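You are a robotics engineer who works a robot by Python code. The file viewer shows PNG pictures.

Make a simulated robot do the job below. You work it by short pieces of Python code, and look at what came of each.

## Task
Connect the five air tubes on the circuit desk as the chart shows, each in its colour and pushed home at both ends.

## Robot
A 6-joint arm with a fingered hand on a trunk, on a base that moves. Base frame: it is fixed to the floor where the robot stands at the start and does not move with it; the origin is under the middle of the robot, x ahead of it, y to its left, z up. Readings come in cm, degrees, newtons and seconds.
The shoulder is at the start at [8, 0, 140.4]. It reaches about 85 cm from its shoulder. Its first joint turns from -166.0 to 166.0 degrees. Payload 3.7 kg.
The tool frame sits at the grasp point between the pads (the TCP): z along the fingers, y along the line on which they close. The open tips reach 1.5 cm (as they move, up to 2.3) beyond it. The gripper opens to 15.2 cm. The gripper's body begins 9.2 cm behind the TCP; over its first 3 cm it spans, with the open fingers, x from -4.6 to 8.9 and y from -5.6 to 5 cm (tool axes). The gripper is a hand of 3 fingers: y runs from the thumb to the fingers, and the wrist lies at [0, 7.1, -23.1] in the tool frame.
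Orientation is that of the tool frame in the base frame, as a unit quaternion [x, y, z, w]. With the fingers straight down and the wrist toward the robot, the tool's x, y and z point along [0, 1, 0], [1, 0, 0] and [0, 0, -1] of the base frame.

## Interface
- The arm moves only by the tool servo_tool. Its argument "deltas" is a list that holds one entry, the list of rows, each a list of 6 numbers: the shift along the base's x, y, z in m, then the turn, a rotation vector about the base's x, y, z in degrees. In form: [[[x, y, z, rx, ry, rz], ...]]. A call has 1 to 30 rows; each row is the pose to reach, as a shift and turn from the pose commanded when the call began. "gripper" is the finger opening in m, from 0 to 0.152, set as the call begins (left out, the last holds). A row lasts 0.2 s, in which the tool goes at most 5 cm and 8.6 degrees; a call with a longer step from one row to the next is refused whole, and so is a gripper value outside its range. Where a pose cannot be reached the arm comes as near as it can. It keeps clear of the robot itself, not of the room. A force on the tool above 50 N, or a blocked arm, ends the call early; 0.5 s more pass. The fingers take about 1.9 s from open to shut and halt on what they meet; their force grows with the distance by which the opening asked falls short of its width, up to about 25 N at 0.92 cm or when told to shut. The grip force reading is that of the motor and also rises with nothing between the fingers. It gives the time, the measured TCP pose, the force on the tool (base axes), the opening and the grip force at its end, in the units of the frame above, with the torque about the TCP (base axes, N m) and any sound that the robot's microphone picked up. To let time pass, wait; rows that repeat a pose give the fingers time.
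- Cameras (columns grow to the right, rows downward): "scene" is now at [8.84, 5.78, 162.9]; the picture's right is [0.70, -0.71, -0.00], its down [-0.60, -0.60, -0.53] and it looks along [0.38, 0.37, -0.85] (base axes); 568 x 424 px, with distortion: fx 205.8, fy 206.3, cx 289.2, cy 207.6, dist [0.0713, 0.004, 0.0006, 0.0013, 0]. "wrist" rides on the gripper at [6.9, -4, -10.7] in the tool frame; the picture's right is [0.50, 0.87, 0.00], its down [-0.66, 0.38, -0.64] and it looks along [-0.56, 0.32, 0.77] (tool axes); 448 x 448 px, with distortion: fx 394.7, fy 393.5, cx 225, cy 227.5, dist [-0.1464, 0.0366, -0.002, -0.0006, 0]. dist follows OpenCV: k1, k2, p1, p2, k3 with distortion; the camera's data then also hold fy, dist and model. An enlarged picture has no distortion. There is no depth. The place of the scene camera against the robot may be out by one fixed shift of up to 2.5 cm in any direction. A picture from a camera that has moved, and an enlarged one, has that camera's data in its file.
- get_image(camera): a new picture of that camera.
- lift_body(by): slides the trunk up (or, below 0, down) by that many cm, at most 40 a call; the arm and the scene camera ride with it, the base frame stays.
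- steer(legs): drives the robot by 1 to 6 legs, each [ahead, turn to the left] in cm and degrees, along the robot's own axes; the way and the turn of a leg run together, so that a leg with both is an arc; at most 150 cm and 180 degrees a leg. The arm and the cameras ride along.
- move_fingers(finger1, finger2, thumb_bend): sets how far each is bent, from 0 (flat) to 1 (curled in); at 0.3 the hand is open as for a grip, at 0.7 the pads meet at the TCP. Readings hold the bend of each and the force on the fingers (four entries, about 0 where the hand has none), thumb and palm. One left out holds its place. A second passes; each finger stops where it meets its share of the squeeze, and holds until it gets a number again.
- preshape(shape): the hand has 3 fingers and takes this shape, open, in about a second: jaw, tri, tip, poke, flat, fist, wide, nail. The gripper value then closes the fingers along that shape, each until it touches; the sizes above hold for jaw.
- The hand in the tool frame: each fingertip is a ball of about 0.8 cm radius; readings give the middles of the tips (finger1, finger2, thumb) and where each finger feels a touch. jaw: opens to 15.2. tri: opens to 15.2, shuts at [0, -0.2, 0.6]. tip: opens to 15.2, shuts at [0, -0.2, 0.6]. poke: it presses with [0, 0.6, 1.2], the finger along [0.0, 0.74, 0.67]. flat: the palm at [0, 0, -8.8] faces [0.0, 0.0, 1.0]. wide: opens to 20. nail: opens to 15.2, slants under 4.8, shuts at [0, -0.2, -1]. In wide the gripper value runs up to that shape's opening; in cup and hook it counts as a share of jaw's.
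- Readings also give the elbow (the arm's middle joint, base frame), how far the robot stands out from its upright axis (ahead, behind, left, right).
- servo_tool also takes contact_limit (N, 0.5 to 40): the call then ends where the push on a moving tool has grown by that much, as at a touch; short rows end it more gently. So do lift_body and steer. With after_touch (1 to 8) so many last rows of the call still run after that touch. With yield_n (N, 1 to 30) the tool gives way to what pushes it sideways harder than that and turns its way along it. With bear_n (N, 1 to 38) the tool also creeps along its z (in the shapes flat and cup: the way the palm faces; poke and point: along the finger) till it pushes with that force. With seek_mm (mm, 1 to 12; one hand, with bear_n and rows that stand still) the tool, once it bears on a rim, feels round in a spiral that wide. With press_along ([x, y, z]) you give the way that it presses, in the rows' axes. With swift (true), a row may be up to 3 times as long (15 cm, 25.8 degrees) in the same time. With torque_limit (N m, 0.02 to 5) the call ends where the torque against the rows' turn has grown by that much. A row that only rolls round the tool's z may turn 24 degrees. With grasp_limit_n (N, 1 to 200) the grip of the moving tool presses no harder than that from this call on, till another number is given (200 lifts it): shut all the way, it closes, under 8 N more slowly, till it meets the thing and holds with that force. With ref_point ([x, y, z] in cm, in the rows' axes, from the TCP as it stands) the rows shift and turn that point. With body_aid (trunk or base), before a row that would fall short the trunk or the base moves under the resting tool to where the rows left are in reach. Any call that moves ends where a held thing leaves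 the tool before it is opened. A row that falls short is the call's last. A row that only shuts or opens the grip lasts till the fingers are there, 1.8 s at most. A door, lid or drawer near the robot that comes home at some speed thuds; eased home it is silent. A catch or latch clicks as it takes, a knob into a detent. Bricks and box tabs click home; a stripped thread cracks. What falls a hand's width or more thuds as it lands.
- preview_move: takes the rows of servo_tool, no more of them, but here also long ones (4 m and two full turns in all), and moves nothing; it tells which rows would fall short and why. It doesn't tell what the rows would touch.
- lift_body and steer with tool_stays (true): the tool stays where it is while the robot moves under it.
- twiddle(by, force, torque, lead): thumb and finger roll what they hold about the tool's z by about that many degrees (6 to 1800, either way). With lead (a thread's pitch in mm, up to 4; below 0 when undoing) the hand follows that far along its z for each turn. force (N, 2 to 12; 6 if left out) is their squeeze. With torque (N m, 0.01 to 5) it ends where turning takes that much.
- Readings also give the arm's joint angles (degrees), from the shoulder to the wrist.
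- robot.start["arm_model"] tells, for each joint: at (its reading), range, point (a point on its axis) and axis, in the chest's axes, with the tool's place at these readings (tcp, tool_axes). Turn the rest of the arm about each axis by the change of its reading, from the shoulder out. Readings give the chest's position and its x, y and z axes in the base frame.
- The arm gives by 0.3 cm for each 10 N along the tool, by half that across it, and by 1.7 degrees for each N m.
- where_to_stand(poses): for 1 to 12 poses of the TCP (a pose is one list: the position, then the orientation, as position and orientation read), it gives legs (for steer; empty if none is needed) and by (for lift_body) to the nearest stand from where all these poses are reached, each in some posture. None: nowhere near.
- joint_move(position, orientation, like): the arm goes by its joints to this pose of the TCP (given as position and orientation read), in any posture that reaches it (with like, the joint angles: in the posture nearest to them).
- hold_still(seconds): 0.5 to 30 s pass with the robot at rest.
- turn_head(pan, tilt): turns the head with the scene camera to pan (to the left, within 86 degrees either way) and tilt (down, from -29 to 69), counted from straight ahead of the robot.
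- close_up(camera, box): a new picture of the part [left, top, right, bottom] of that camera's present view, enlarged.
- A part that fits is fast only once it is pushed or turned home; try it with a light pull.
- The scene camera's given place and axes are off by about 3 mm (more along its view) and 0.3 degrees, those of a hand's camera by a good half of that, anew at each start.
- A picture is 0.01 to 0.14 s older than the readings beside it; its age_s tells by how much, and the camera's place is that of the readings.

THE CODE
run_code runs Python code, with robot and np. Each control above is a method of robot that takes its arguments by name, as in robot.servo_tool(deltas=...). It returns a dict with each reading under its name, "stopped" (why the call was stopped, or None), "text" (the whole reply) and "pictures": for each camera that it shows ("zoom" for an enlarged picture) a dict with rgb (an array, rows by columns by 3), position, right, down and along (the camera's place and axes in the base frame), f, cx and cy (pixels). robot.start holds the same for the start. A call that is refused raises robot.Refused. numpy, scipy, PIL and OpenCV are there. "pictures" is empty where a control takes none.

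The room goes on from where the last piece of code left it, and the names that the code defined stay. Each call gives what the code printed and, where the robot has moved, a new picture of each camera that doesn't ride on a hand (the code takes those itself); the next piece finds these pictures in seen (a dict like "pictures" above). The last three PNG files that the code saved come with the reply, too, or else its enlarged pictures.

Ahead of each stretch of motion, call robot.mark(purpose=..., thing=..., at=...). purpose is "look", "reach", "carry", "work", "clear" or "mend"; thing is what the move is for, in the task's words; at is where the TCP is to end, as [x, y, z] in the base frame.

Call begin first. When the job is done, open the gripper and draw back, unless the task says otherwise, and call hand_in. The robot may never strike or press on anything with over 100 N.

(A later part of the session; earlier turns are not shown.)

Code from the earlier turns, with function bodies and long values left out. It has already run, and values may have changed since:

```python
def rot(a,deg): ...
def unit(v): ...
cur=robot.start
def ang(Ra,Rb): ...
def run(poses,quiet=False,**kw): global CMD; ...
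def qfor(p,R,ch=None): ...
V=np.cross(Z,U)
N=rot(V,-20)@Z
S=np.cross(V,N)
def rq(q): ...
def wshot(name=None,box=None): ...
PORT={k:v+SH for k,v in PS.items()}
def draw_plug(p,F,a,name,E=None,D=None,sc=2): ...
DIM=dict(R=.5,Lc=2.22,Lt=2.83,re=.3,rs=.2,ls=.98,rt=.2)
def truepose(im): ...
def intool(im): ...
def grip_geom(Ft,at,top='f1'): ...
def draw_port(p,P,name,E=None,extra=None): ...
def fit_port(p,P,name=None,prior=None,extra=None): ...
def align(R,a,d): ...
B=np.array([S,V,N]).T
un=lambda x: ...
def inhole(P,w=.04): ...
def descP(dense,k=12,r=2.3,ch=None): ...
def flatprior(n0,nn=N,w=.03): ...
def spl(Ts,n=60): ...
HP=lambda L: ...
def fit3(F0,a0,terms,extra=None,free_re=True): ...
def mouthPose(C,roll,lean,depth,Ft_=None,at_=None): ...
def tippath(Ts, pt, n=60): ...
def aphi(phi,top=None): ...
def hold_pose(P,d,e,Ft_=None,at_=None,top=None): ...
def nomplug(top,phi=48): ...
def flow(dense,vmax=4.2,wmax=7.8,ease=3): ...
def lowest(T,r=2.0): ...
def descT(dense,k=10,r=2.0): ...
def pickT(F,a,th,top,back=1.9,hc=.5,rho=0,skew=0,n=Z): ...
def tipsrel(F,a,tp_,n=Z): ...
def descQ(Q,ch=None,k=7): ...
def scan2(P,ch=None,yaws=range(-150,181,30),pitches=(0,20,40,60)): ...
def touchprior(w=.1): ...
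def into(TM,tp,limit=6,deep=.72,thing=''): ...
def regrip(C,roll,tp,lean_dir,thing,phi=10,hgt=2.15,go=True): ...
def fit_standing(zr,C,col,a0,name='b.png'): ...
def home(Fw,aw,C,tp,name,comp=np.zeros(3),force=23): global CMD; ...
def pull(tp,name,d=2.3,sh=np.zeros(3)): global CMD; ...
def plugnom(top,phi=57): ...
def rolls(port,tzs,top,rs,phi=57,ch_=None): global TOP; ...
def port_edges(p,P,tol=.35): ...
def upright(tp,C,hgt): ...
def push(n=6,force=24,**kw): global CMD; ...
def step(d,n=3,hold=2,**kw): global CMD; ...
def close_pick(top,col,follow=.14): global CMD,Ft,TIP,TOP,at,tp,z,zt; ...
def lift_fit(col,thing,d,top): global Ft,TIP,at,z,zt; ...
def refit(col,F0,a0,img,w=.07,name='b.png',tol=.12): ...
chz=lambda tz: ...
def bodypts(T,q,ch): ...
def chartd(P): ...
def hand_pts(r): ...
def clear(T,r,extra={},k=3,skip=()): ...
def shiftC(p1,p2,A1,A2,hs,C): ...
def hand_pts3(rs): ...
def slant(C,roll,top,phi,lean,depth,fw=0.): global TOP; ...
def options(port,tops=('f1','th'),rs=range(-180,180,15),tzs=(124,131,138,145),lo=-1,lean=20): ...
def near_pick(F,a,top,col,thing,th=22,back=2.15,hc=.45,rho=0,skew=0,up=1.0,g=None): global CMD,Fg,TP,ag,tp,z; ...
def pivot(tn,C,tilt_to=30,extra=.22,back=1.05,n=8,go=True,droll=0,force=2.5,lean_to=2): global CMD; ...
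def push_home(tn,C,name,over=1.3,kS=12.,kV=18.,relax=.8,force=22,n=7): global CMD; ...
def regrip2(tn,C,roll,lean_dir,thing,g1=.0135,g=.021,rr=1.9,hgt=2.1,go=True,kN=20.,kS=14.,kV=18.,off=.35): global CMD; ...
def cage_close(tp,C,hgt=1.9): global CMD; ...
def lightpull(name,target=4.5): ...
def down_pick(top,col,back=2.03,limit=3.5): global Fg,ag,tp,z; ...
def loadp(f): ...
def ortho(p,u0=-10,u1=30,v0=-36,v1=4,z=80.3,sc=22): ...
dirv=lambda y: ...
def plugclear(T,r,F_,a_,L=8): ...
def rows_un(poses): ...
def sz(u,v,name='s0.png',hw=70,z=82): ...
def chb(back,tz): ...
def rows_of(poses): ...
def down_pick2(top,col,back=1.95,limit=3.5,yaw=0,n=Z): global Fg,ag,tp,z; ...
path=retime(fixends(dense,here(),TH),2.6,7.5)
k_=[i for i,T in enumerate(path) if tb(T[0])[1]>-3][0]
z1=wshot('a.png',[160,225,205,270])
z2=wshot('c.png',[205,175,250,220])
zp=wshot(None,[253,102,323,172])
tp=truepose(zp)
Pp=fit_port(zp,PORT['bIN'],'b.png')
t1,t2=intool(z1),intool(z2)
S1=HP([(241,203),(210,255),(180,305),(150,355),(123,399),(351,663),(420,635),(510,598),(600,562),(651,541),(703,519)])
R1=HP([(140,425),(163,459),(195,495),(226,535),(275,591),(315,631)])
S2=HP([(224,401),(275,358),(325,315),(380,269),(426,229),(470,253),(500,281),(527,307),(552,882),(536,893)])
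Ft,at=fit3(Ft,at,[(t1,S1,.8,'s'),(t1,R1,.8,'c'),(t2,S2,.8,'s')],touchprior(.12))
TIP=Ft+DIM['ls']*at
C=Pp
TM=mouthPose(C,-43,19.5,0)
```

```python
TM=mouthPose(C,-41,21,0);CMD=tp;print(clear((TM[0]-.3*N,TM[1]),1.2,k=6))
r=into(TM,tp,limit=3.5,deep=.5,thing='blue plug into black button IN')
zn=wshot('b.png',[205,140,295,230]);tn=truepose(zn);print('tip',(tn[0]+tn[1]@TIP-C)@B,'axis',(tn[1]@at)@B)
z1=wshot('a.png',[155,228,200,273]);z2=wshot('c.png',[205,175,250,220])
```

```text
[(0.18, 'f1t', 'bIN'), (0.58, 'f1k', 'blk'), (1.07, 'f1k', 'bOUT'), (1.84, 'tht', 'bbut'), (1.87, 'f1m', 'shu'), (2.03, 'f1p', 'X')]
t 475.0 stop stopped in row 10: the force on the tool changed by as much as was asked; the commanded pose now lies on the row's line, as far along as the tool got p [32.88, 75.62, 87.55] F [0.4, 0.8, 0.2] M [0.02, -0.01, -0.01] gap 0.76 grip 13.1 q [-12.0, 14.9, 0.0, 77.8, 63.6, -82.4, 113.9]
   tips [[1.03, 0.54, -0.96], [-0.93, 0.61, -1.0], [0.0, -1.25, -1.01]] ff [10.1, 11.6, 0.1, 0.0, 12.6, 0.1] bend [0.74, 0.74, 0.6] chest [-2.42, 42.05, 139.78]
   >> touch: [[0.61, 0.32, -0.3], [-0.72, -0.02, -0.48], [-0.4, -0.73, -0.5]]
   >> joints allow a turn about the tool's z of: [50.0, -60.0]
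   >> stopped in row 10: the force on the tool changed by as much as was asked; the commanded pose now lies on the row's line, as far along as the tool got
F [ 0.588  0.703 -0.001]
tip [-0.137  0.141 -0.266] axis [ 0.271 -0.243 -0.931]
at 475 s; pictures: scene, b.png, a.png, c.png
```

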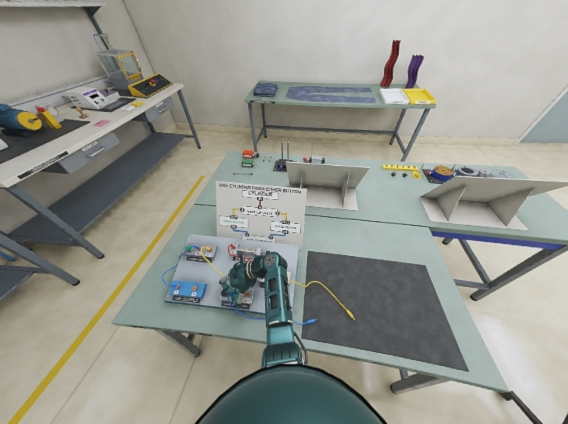

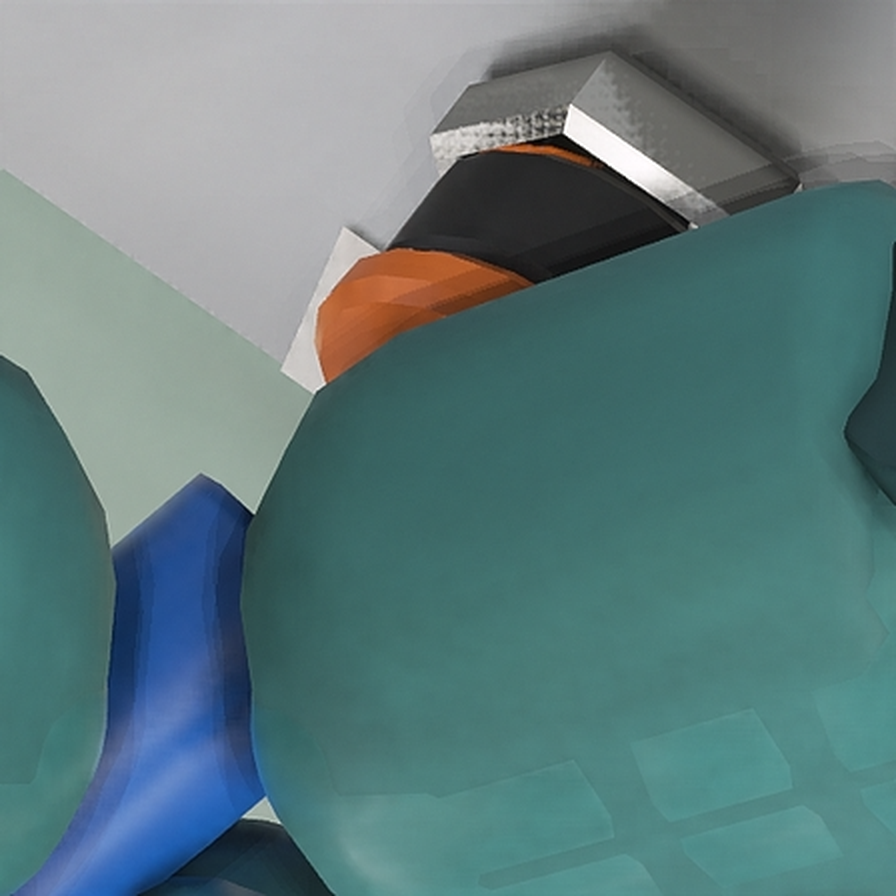

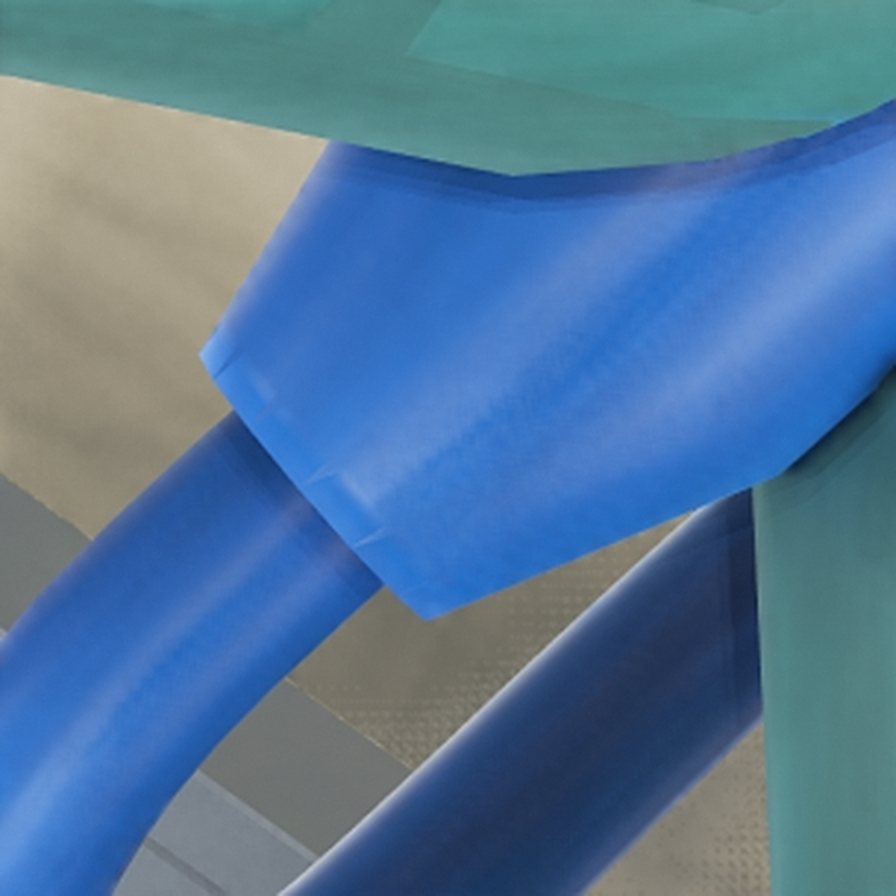

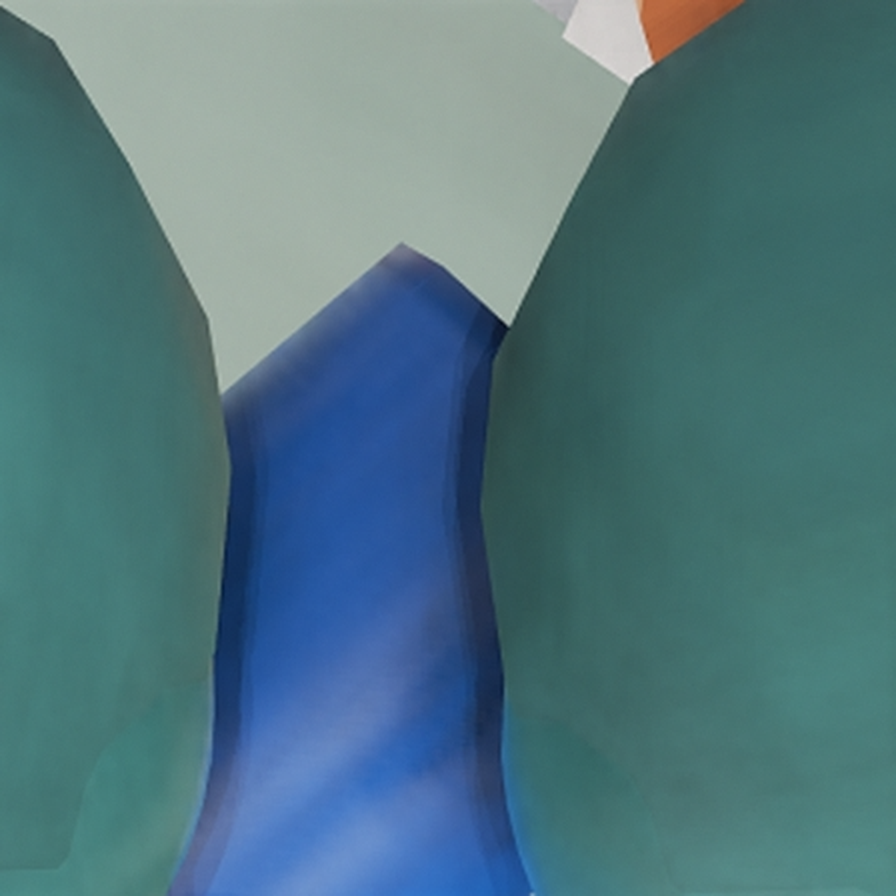

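```python
HX=[(333,219),(289,273),(511,150),(465,208),(456,243)];HH=[-1.3,-.98,-1.3,-.98,-.88]
d=shiftC(zp,zn,HX,[(469,85),(430,137),(610,51),(571,104),(563,133)],HH,C);C1=C+d
t1,t2=intool(z1),intool(z2)
S1=HP([(329,141),(295,197),(262,251),(230,303),(199,355),(427,619),(500,590),(590,553),(680,516),(751,487),(779,475)])
R1=HP([(216,382),(233,409),(268,449),(302,490),(351,547),(385,583)])
S2=HP([(222,395),(270,354),(320,311),(365,273),(446,267),(480,299),(509,327),(532,893)])
Ft,at=fit3(Ft-.05*at,at,[(t1,S1,.8,'s'),(t1,R1,.8,'c'),(t2,S2,.8,'s')],touchprior(.12));grip_geom(Ft,at,'f1');TIP=Ft+DIM['ls']*at
print('tip',(tn[0]+tn[1]@TIP-C1)@B,'axis',(tn[1]@at)@B);draw_port(zn,C1,'b.png',extra=(tn[0]+tn[1]@Ft,tn[1]@at))
```

```text
[-0.  -0.1 -0.2 -0.1  0.4  0.  -0.3 -0.1  0.2  0.2 -0.3  0.  -0.5  0.3  0.6 -0.9  1.1  0.1] shift [-0.074  0.147  0.038]
[ 0.5  0.1 -0.1 -0.2  0.3 -0.1 -0.3 -0.   0.2  0.5  0.3 -0.4  1.  -0.6 -0.4  0.2  0.2 -0.6 -0.4  0.   0.   3.2 -0.  -0.8 -0.9 -0.2 -0.5 -0.4  0.2 -0.6] sd [0.002 0.019 0.012 0.007 0.005]
plug in tool [ 0.399  0.108 -0.025] [0.767 0.433 0.474] phi 61.7 lat -0.11 yaw -0.5
   f1 (fwd,lat,up) [0.228 0.043 1.186]
   f2 (fwd,lat,up) [-1.264  1.083  0.449]
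   th (fwd,lat,up) [-1.361 -0.993  0.367]
   touch f1 [0.123 0.074 0.38 ]
   touch f2 [-1.129  0.441 -0.082]
   touch th [-1.201 -0.334 -0.113]
tip [-0.092  0.018 -0.266] axis [ 0.261 -0.241 -0.935]
at 475 s; pictures: b.png
```

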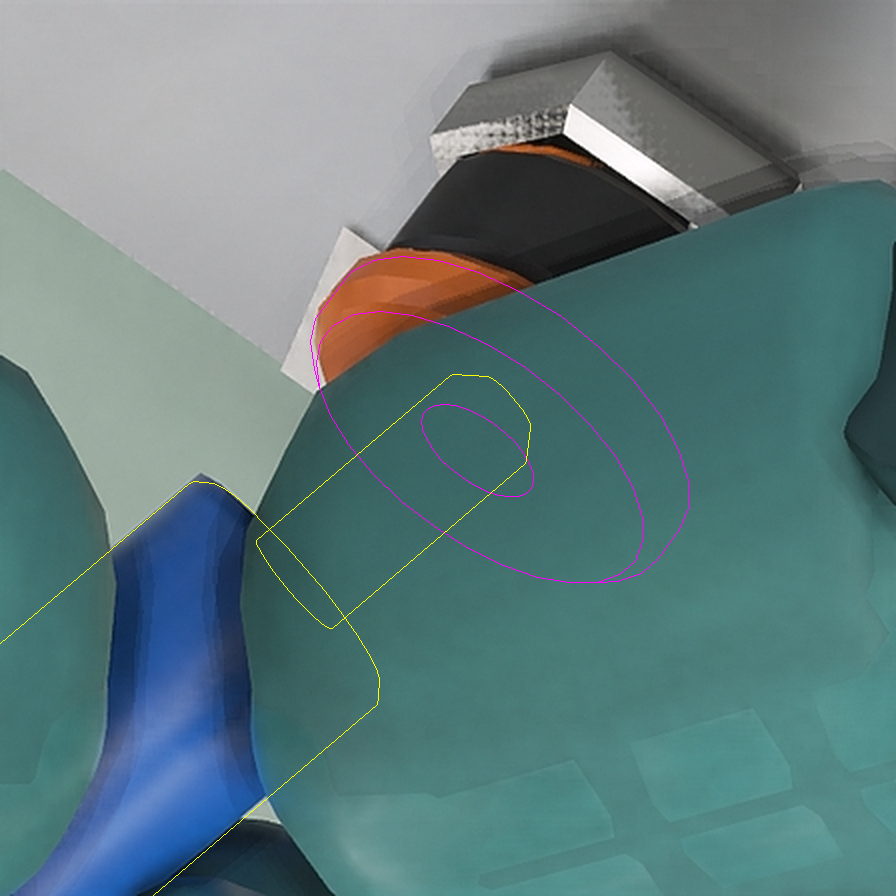

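```python
Ts=pivot(tn,C1-.04*S,25,extra=.2,back=1.15,go=False,lean_to=3)
robot.mark(purpose='work',thing='stand the blue plug upright in black button IN',at=[float(x) for x in Ts[-1][0]])
CMD=tn;r=run(Ts+[Ts[-1]],bear_n=3.0,press_along=[float(x) for x in -N],grasp_limit_n=6,gripper=0.0);print('F',np.array(cur['wrist_force'])@B)
zn=wshot('a.png',[160,130,300,270]);tn=truepose(zn);zr=wshot('c.png',[165,218,225,278])
```

```text
pivot point from [-0.603  0.526  1.706] to [ 0.07  -0.056  1.809] tilt 40.95420018006445
[(-13, 15, 79, 63, -82, 114), (-18, 9, 93, 49, -76, 118)] [[(0.47, 'f1t', 'bIN'), (1.03, 'f1k', 'blk'), (1.09, 'f1k', 'bOUT')], [(0.78, 'f1t', 'bIN'), (1.28, 'f1k', 'bOUT'), (1.59, 'f1k', 'blk')], [(1.01, 'f1t', 'bIN'), (1.56, 'f1k', 'bOUT'), (1.99, 'f1k', 'blk')]]
t 477.3 stop None p [33.53, 75.14, 87.98] F [-3.1, 1.4, 2.2] M [0.04, 0.06, 0.0] gap 0.73 grip 5.8 q [-17.2, 8.8, 0.0, 92.5, 50.0, -76.4, 117.2]
   tips [[0.69, 0.36, -1.48], [-1.11, 0.59, -0.93], [-0.01, -1.29, -0.89]] ff [0.1, 8.1, 0.1, 0.0, 9.4, 0.1] bend [0.76, 0.73, 0.6] chest [-2.41, 42.13, 139.78]
   >> touch: [-, [-0.92, 0.04, -0.59], [-0.43, -0.74, -0.39]]
   >> joints allow a turn about the tool's z of: [40.0, -70.0]
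F [-1.836  1.996  3.009]
at 477 s; pictures: scene, a.png, c.png
```

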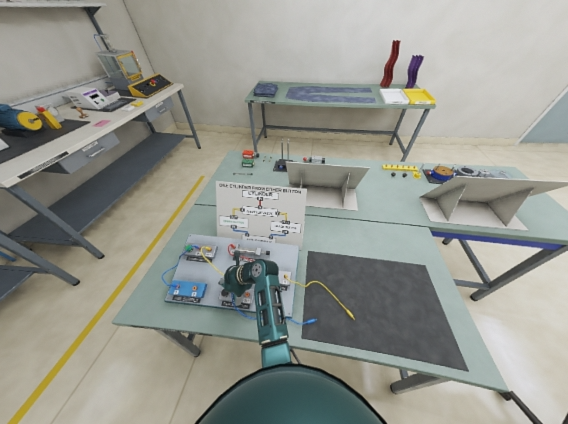

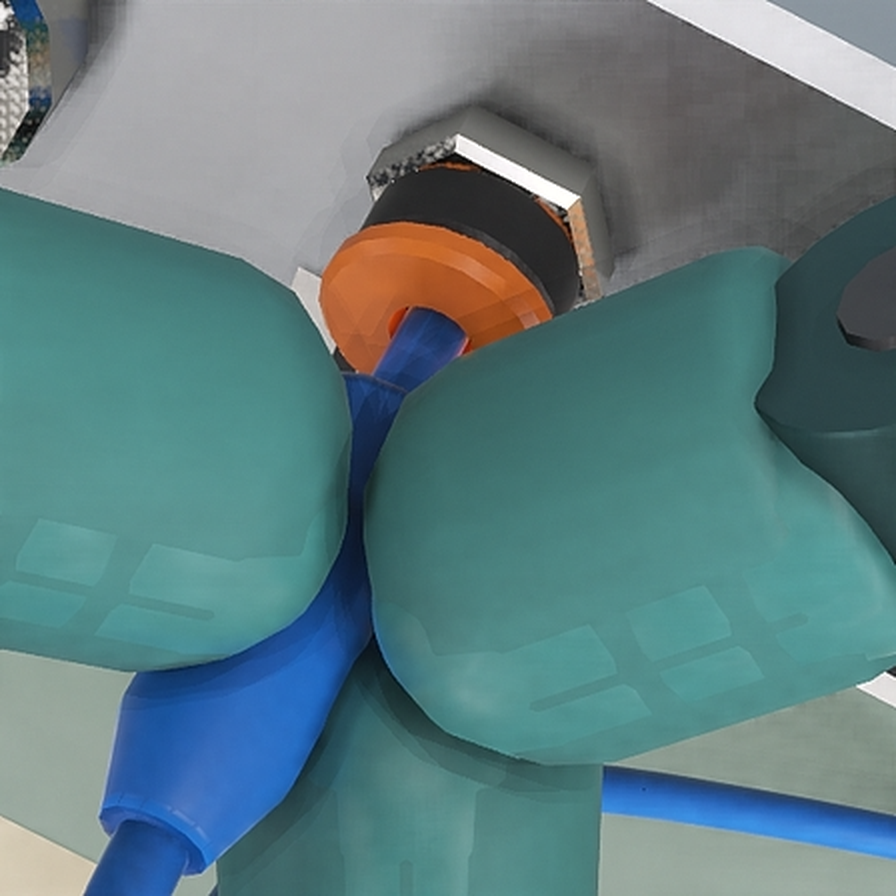

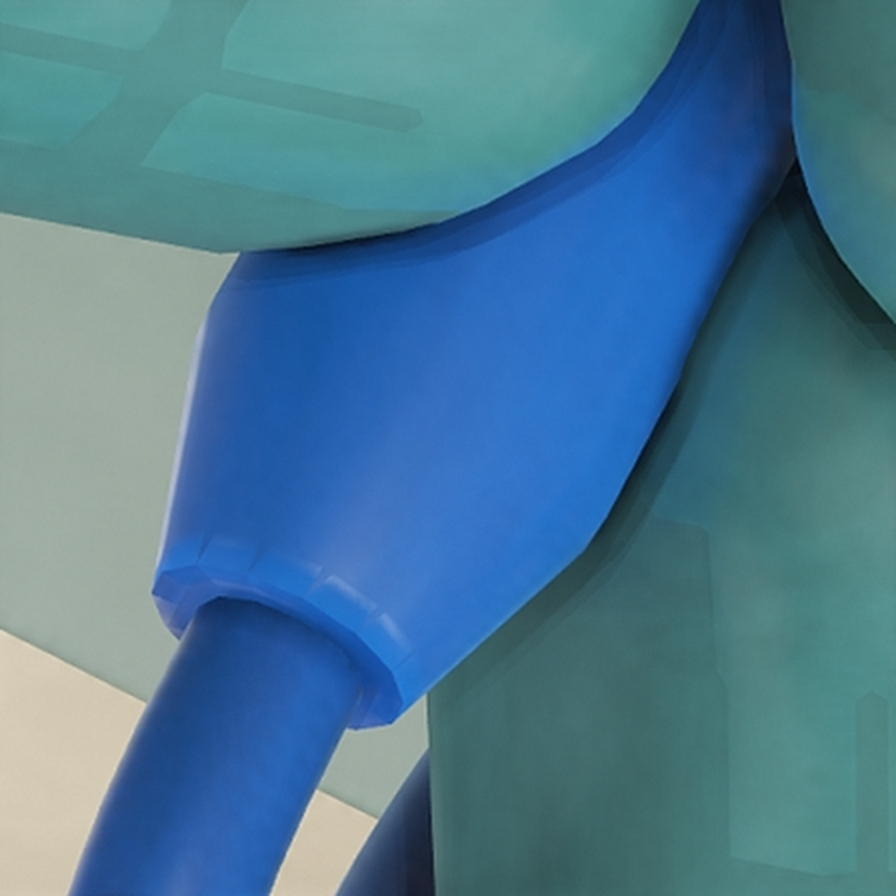

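```python
HX2=HX+[(692,362),(663,384),(738,305)];HH2=HH+[-.98,-.88,-1.3]
d=shiftC(zp,zn,HX2,[(383,149),(366,176),(475,106),(458,134),(454,152),(581,197),(568,209),(592,166)],HH2,C);C2=C+d
S1=HP([(239,253),(215,298),(200,330),(178,460),(152,592),(162,620),(179,639),(349,729),(390,724),(428,694),(505,623),(583,551),(615,500),(680,378),(730,272)])
R1=HP([(152,592),(168,573),(200,566),(248,573),(306,599),(355,636),(390,673),(403,705),(390,724),(349,729),(179,639),(162,620)])
e_=rot(N,-41)@S
F,a=fit3(C2+.7*N,unit(-N+.08*e_),[(zr,S1,1.,'s'),(zr,R1,1.5,'c')],lambda F_,a_:inhole(C2,.04)(F_,a_))
print('tip',(F+a*DIM['ls']-C2)@B,'axis',a@B);draw_plug(zn,F,a,'b.png')
Ft,at=tn[1].T@(F-tn[0]),tn[1].T@a;grip_geom(Ft,at)
if -a@N>np.cos(np.radians(6)):
    robot.mark(purpose='work',thing='start the blue plug into black button IN',at=[float(x) for x in tn[0]-.25*N])
    r=push(8,9.5,grasp_limit_n=10)
    zn=wshot('a.png',[160,130,300,270]);tn2=truepose(zn);zr=wshot('c.png',[165,218,225,278]);print((tn2[0]-tn[0])@B)
```

```text
[-0.4 -0.5  0.3  0.3 -0.7 -1.3 -0.1 -0.   0.4 -0.2 -0.2  0.1  0.   0.2  0.6  1.8 -0.4  0.3 -0.7 -0.1  0.8 -0.4 -0.   0.6 -0.2  0.6 -1.1] shift [-0.055  0.075 -0.12 ]
[ 0.4 -0.5 -0.  -0.7  0.7  0.2 -0.6 -0.  -0.2  0.7  0.7  0.7 -0.4  0.1 -2.3  0.3 -0.6  0.2  1.1  0.7 -0.5 -0.7 -0.5 -0.4 -0.  -0.5  0.1  0.1 -0.7 -0.4  0.4] sd [0.023 0.04  0.012 0.012 0.004]
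tip [-0.014  0.013 -0.261] axis [ 0.059 -0.017 -0.998]
plug in tool [-0.116 -0.195  0.477] [0.432 0.208 0.877] phi 28.7 lat -0.11 yaw -2.1
   f1 (fwd,lat,up) [-1.253 -0.002  1.794]
   f2 (fwd,lat,up) [-1.501  1.118  0.285]
   th (fwd,lat,up) [-1.382 -1.056  0.235]
   touch f2 [-1.235  0.562  0.014]
   touch th [-1.01  -0.35  -0.069]
t 479.4 stop None p [33.76, 75.21, 87.75] F [-5.8, 1.7, 7.9] M [0.03, 0.02, 0.0] gap 0.73 grip 10.1 q [-17.0, 9.1, 0.0, 91.5, 50.4, -76.0, 116.4]
   tips [[0.32, 0.25, -1.43], [-1.11, 0.59, -0.93], [0.08, -1.27, -1.01]] ff [0.0, 11.6, 0.1, 0.1, 12.9, 0.1] bend [0.78, 0.73, 0.6] chest [-2.51, 42.09, 139.79]
   >> mean force: [-4.49, 1.44, 5.66]
   >> touch: [-, [-0.86, -0.05, -0.66], [-0.45, -0.73, -0.45]]
   >> joints allow a turn about the tool's z of: [40.0, -70.0]
F [-2.315  2.833  9.25 ] heard None
[-0.06   0.014 -0.279]
at 479 s; pictures: scene, b.png, a.png, c.png
```

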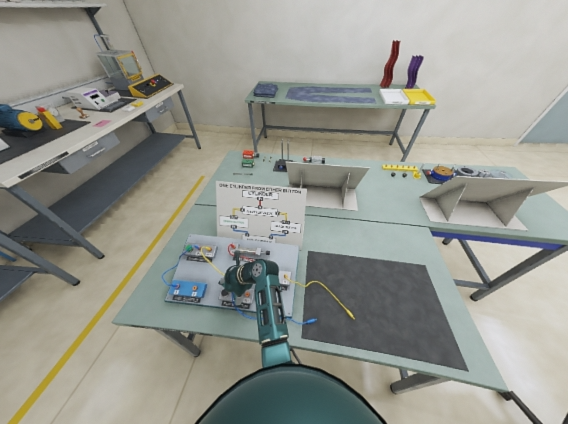

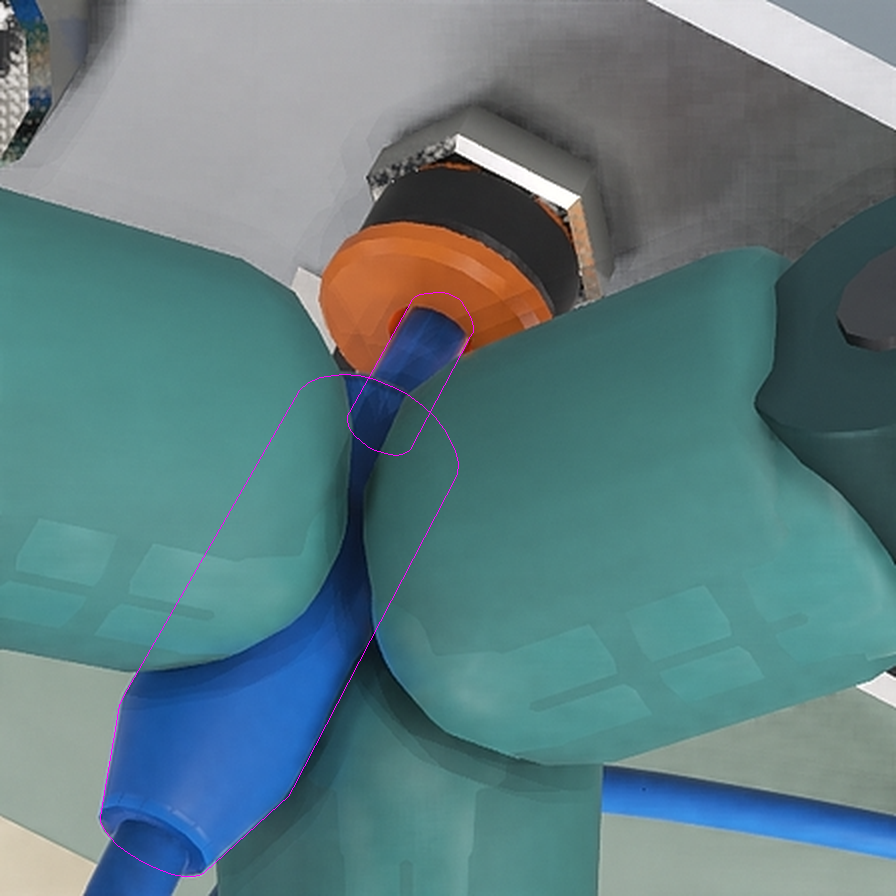

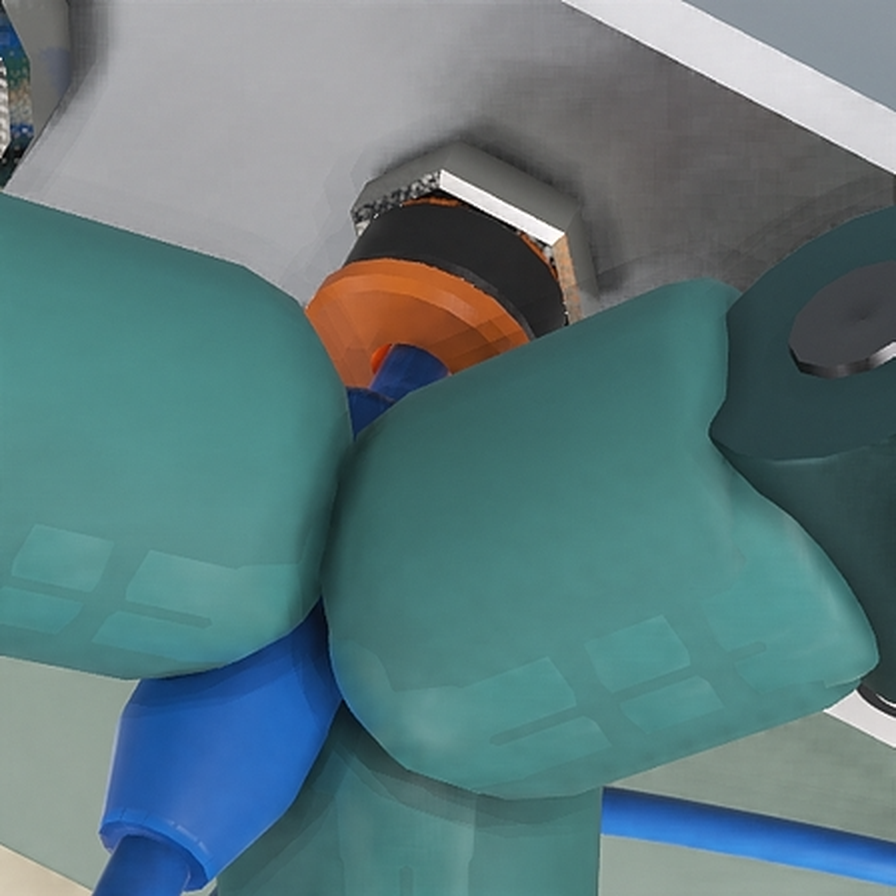

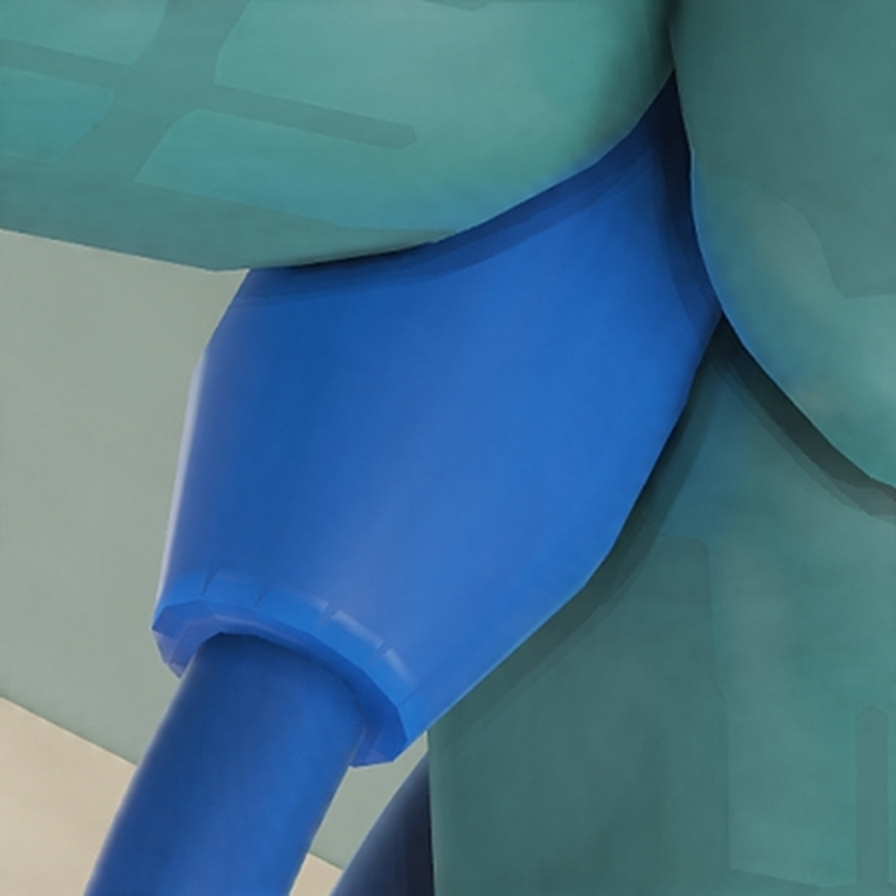

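```python
tn=tn2
d=shiftC(zp,zn,HX2,[(366,183),(350,211),(459,140),(441,169),(439,187),(565,233),(552,246),(577,201)],HH2,C);C2=C+d
S1=HP([(248,270),(225,312),(196,372),(175,500),(152,627),(162,657),(180,676),(352,766),(393,762),(428,733),(505,660),(584,588),(613,543),(682,412),(718,328)])
R1=HP([(152,627),(168,608),(202,600),(250,608),(309,634),(358,672),(393,709),(405,742),(393,762),(352,766),(180,676),(162,657)])
F,a=fit3(C2+.5*N,a,[(zr,S1,1.,'s'),(zr,R1,1.5,'c')],lambda F_,a_:inhole(C2,.04)(F_,a_));dep=-(F+a*DIM['ls']-C2)@N
print('tip',(F+a*DIM['ls']-C2)@B,'axis',a@B)
ld=unit(-S+.4*V)
if dep>.38:
    r=regrip2(tn,C2,-52,ld,'blue plug in black button IN',off=.25)
    zc=wshot('a.png',[170,120,300,290]);tp=truepose(zc)
    C3=fit_port(zc,C2,'c.png',prior=.15);F,a=fit_standing(zc,C3,'b',unit(-N-.15*ld))
```

```text
[-0.2 -0.7 -0.  -0.2 -0.6 -0.9  0.   0.2  0.1 -0.  -0.   0.4  0.1 -0.1  0.6  2.  -0.3 -0.  -0.8  0.   0.2 -0.1  0.2  0.9 -0.7  0.5 -1. ] shift [-0.103  0.078 -0.093]
[-0.1 -0.6  0.6 -0.1  0.4  0.1 -1.  -0.1  0.4  0.7  0.3  1.  -0.5  0.2 -3.1  0.2 -0.5  0.6  1.   0.8 -0.8 -0.9 -0.9  0.1 -0.1 -0.7  0.1  0.3 -0.7 -0.1  0.1] sd [0.022 0.037 0.012 0.012 0.005]
tip [ 0.01   0.002 -0.46 ] axis [ 0.05  -0.01  -0.999]
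9 rows; qmin [-36.   0.  91.  11. -76. 116.] qmax [-17.   9. 104.  50. -55. 141.] end [-36.   0. 104.  11. -55. 141.] maxstep 10.9
[[(0.77, 'f1t', 'bIN'), (1.41, 'f1k', 'bOUT')], [(1.21, 'f1t', 'bIN'), (1.72, 'f1k', 'bOUT')]] [[(1.43, 'f1t', 'bIN'), (1.65, 'tht', 'bbut')], [(1.34, 'tht', 'bbut'), (1.46, 'f1t', 'bIN')]]
t 480.9 stop None p [33.29, 75.32, 88.19] F [-1.3, 0.1, 0.4] M [-0.03, 0.01, -0.01] gap 1.33 grip 0.0 q [-24.7, 3.9, 0.0, 101.2, 35.1, -67.1, 126.5]
   tips [[0.93, 0.49, -1.35], [-1.31, 0.86, -0.99], [-0.03, -1.52, -1.0]] ff [0.0, 0.4, 0.1, 0.0, 0.0, 0.0] bend [0.75, 0.72, 0.59] chest [-2.43, 42.03, 139.74]
   >> touch: [-, [-0.91, 0.18, -1.02], -]
   >> joints allow a turn about the tool's z of: [30.0, -80.0]
t 482.1 stop None p [32.99, 75.5, 87.94] F [0.5, -0.7, -0.2] M [-0.02, 0.04, 0.02] gap 2.08 grip 0.0 q [-37.0, 0.0, 0.0, 104.6, 10.0, -55.3, 142.8]
   tips [[1.64, 0.93, -1.01], [-1.58, 0.95, -1.02], [-0.04, -1.89, -1.0]] ff [0.1, 0.0, 0.0, 0.0, 0.0, 0.0] bend [0.71, 0.71, 0.56] chest [-2.34, 42.04, 139.67]
   >> joints allow a turn about the tool's z of: [20.0, -100.0]
port [33.723 75.47  86.997] moved [ 0.048 -0.013  0.133] n 178 rms 0.47 sd 0.045
standing: free tip [-0.258 -0.024 -0.67 ] | tip [-0.208 -0.018 -0.634] axis [ 0.137 -0.128 -0.982] med 0.53
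at 483 s; pictures: scene, a.png, c.png, b.png
```

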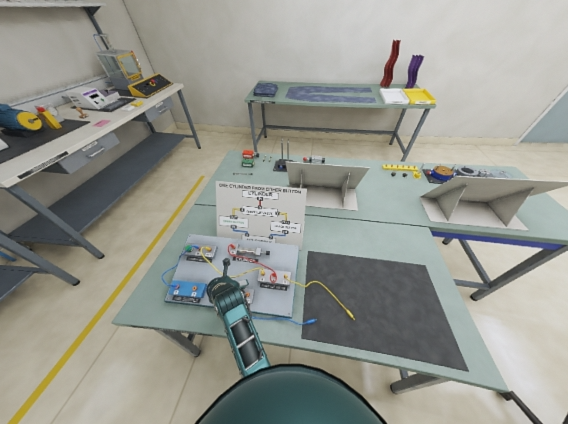

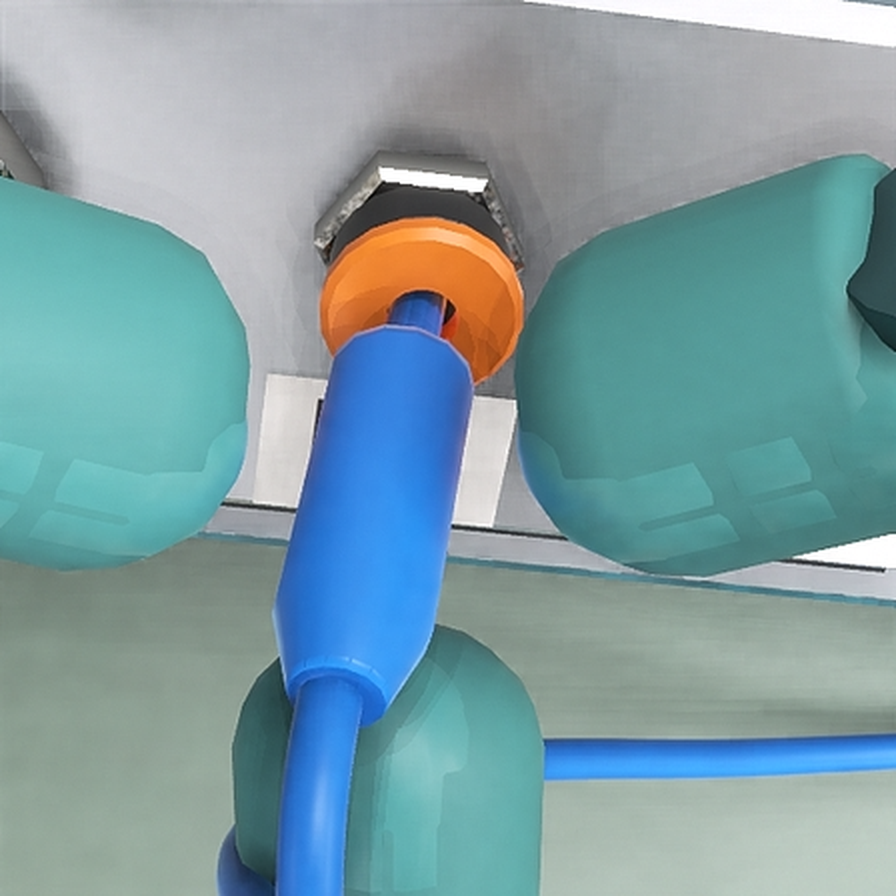

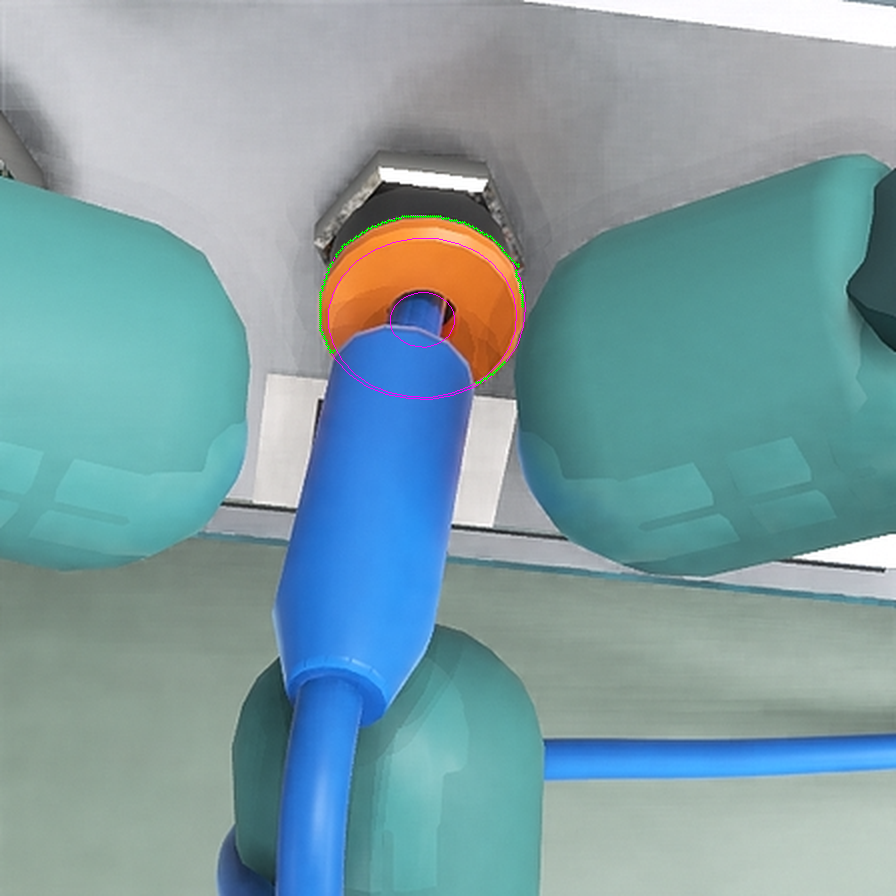

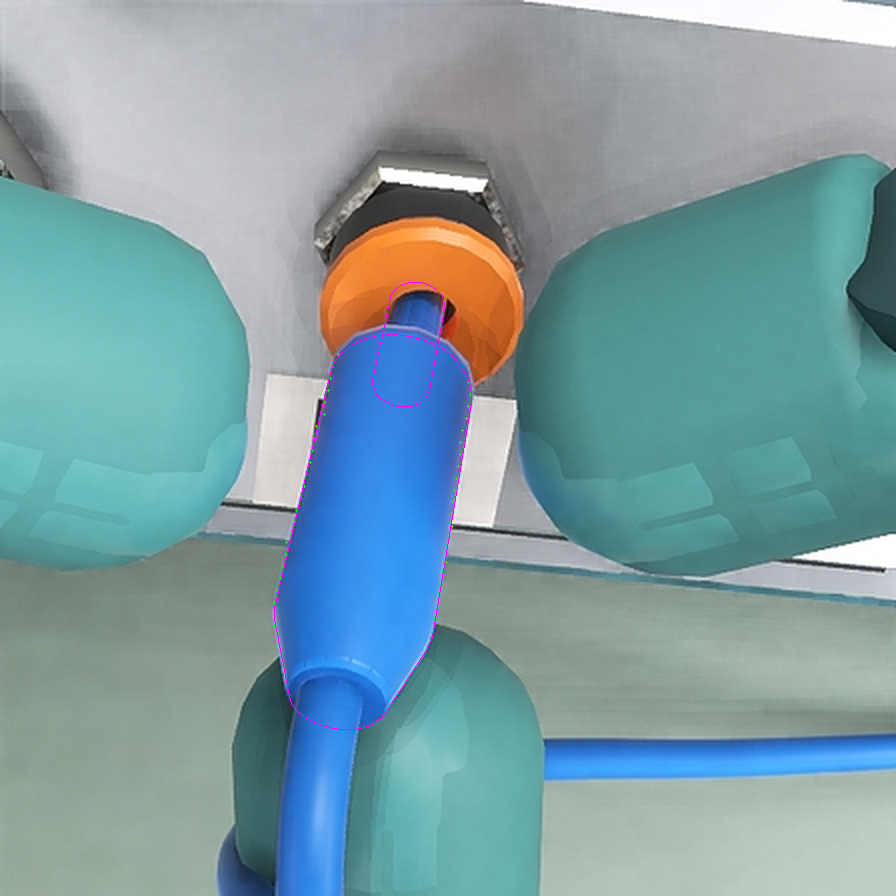

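```python
robot.mark(purpose='reach',thing='blue plug in black button IN',at=[float(x) for x in C3+1.9*N])
r=cage_close(tp,C3,hgt=1.8)
zs=wshot('a.png',[175,140,285,280]);t2=truepose(zs);zr=wshot('b.png',[188,220,246,278])
print('tool axis',t2[1][:,2]@B,'tips centre',(t2[0]+t2[1]@np.mean(cur['fingertips'],0)-C3)@B)
```

```text
t 484.2 stop None p [33.38, 75.46, 87.61] F [0.1, -1.5, -0.3] M [-0.06, -0.01, 0.01] gap 0.64 grip 17.5 q [-36.0, 0.1, 0.0, 103.8, 11.3, -54.6, 141.6]
   tips [[0.74, 0.38, -1.05], [-1.12, 0.62, -0.95], [-0.01, -1.17, -1.0]] ff [11.6, 14.6, 0.0, 0.0, 15.0, 0.0] bend [0.75, 0.73, 0.61] chest [-2.34, 42.04, 139.66]
   >> touch: [[0.21, 0.2, -0.38], [-0.7, 0.18, -0.81], [-0.12, -0.56, -0.89]]
   >> joints allow a turn about the tool's z of: [20.0, -100.0]
F [-0.294 -1.489 -0.212]
tool axis [-0.002 -0.001 -1.   ] tips centre [-0.11   0.011  1.746]
at 484 s; pictures: scene, a.png, b.png
```

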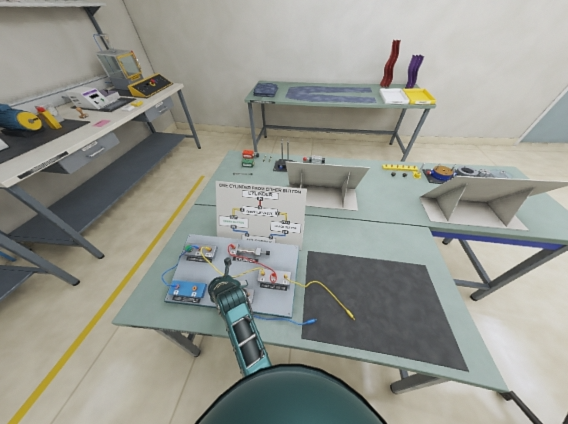

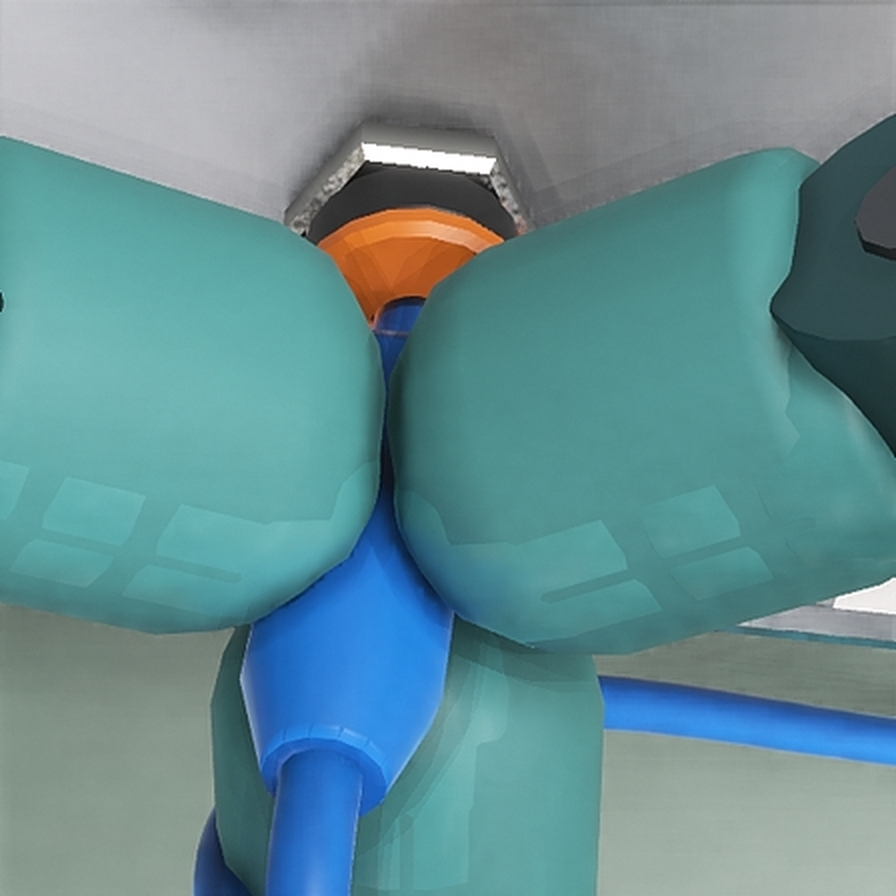

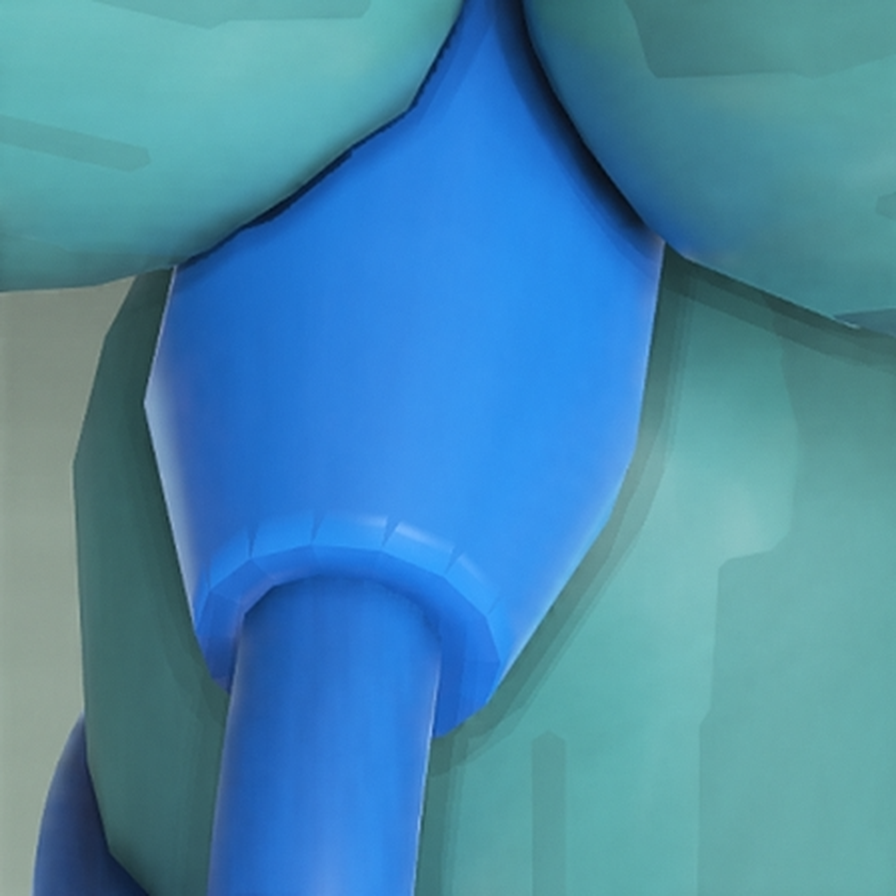

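```python
d=shiftC(zc,zs,[(378,151),(378,167),(382,181),(487,161),(488,179),(482,192),(315,243)],[(364,123),(363,143),(366,161),(494,136),(496,158),(489,174),(284,225)],[-1.3,-.98,-.88,-1.3,-.98,-.88,-.98],C3)
C5=C3+d
S1=HP([(174,267),(160,335),(145,403),(170,520),(195,635),(210,676),(229,694),(437,739),(452,734),(490,702),(550,610),(611,510),(635,457),(650,345),(664,240)])
R1=HP([(195,635),(207,595),(249,561),(313,546),(383,550),(445,577),(487,616),(501,662),(490,702),(452,734),(210,676)])
F,a=fit3(C5+.5*N,unit(-N+.1*rot(N,-52)@S),[(zr,S1,1.,'s'),(zr,R1,1.5,'c')],lambda F_,a_:inhole(C5,.04)(F_,a_))
print('tip',(F+a*DIM['ls']-C5)@B,'axis',a@B);draw_plug(zs,F,a,'b.png')
Ft,at=t2[1].T@(F-t2[0]),t2[1].T@a;grip_geom(Ft,at)
Q_=align(np.eye(3),a,-N);piv=C5-.2*N;print(clear((piv+Q_@(t2[0]-piv)-.6*N,Q_@t2[1]),1.15,k=4,skip=('bIN',)))
```

```text
[-0.9 -0.4 -0.9  0.1  0.1 -0.2  1.1 -0.6  0.   0.  -0.3  0.   1.4  6.2  0.   0.3 -0.1 -0.7  0.   0.1  0.2  0.  -0.4 -0.6] shift [-0.034 -0.052 -0.066]
[-0.3 -0.8  1.5  0.2  0.   0.1 -1.6 -0.6  0.4  0.3  0.6 -0.7  0.4 -0.  -0.4  0.3  0.1 -0.2 -0.4  0.5  0.2  0.1 -0.5 -0.1  0.1 -0.1  0.3 -0.4 -0.3  0.5] sd [0.043 0.036 0.012 0.009 0.004]
tip [ 0.003 -0.    -0.405] axis [ 0.074 -0.101 -0.992]
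plug in tool [-0.134 -0.093  0.265] [0.109 0.064 0.992] phi 7.3 lat -0.01 yaw 0.1
   f1 (fwd,lat,up) [-1.179 -0.026  1.152]
   f2 (fwd,lat,up) [-1.267  1.112 -0.34 ]
   th (fwd,lat,up) [-1.311 -0.993 -0.268]
   touch f1 [-0.584  0.083  0.522]
   touch f2 [-1.11   0.521 -0.215]
   touch th [-1.174 -0.41  -0.074]
[(1.08, 'f1k', 'bOUT'), (1.09, 'thd', 'bbut'), (1.58, 'f1t', 'blk'), (3.82, 'f1m', 'X')]
at 484 s; pictures: b.png
```

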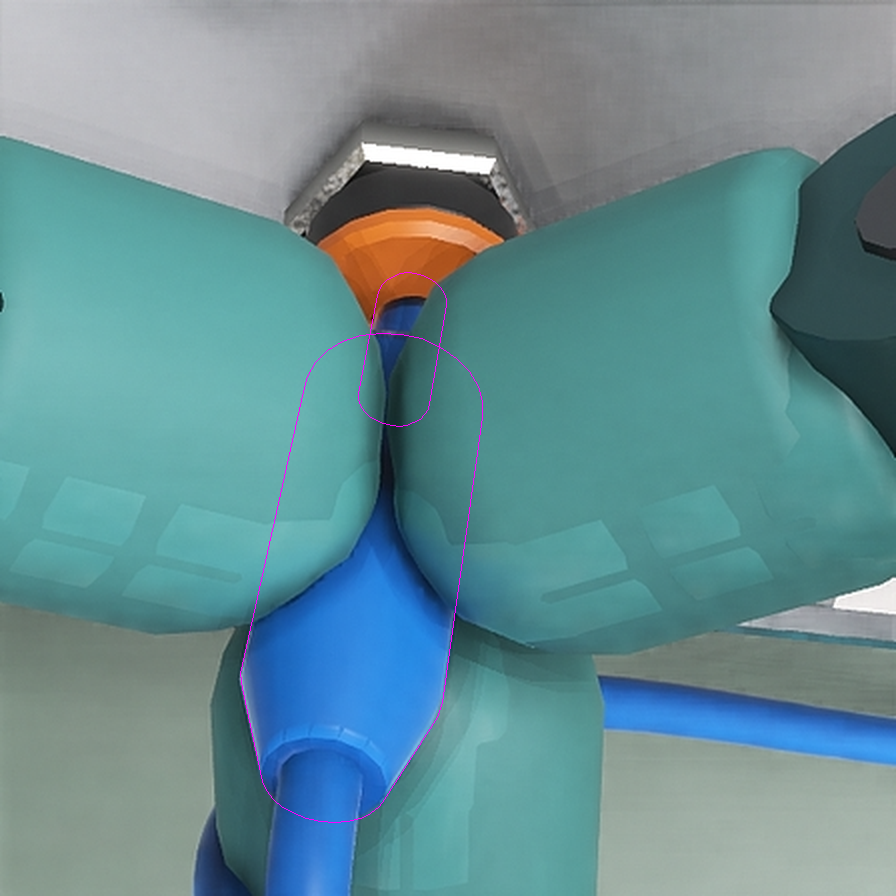

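```python
r=push_home(t2,C5,'blue plug at black button IN',over=1.2,relax=.5,force=24)
zs=wshot('a.png',[175,140,285,280]);t3=truepose(zs);print('moved',(t3[0]+t3[1]@Ft-(t2[0]+t2[1]@Ft))@B)
```

```text
turn [6.993 5.1   0.   ] shift [-0.012 -0.041 -0.   ]
t 485.9 stop None p [33.73, 75.36, 87.13] F [-9.3, -3.6, 21.3] M [-0.01, 0.04, 0.0] gap 0.72 grip 25.1 q [-28.2, 0.9, 0.0, 100.6, 28.0, -55.1, 131.3]
   tips [[0.78, 0.36, -1.22], [-1.03, 0.65, -1.13], [-0.01, -1.09, -1.16]] ff [26.5, 27.4, 0.1, 0.1, 28.5, 0.0] bend [0.75, 0.74, 0.92] chest [-2.81, 41.96, 139.69]
   >> mean force: [-6.78, -3.42, 16.14]
   >> touch: [[0.15, 0.16, -0.53], [-0.72, 0.16, -0.6], [-0.19, -0.63, -0.72]]
   >> joints allow a turn about the tool's z of: [20.0, -100.0]
   >> heard: snap
F [-1.956 -1.653 23.379] heard snap
moved [ 0.054  0.052 -0.686]
at 486 s; pictures: scene, a.png
```

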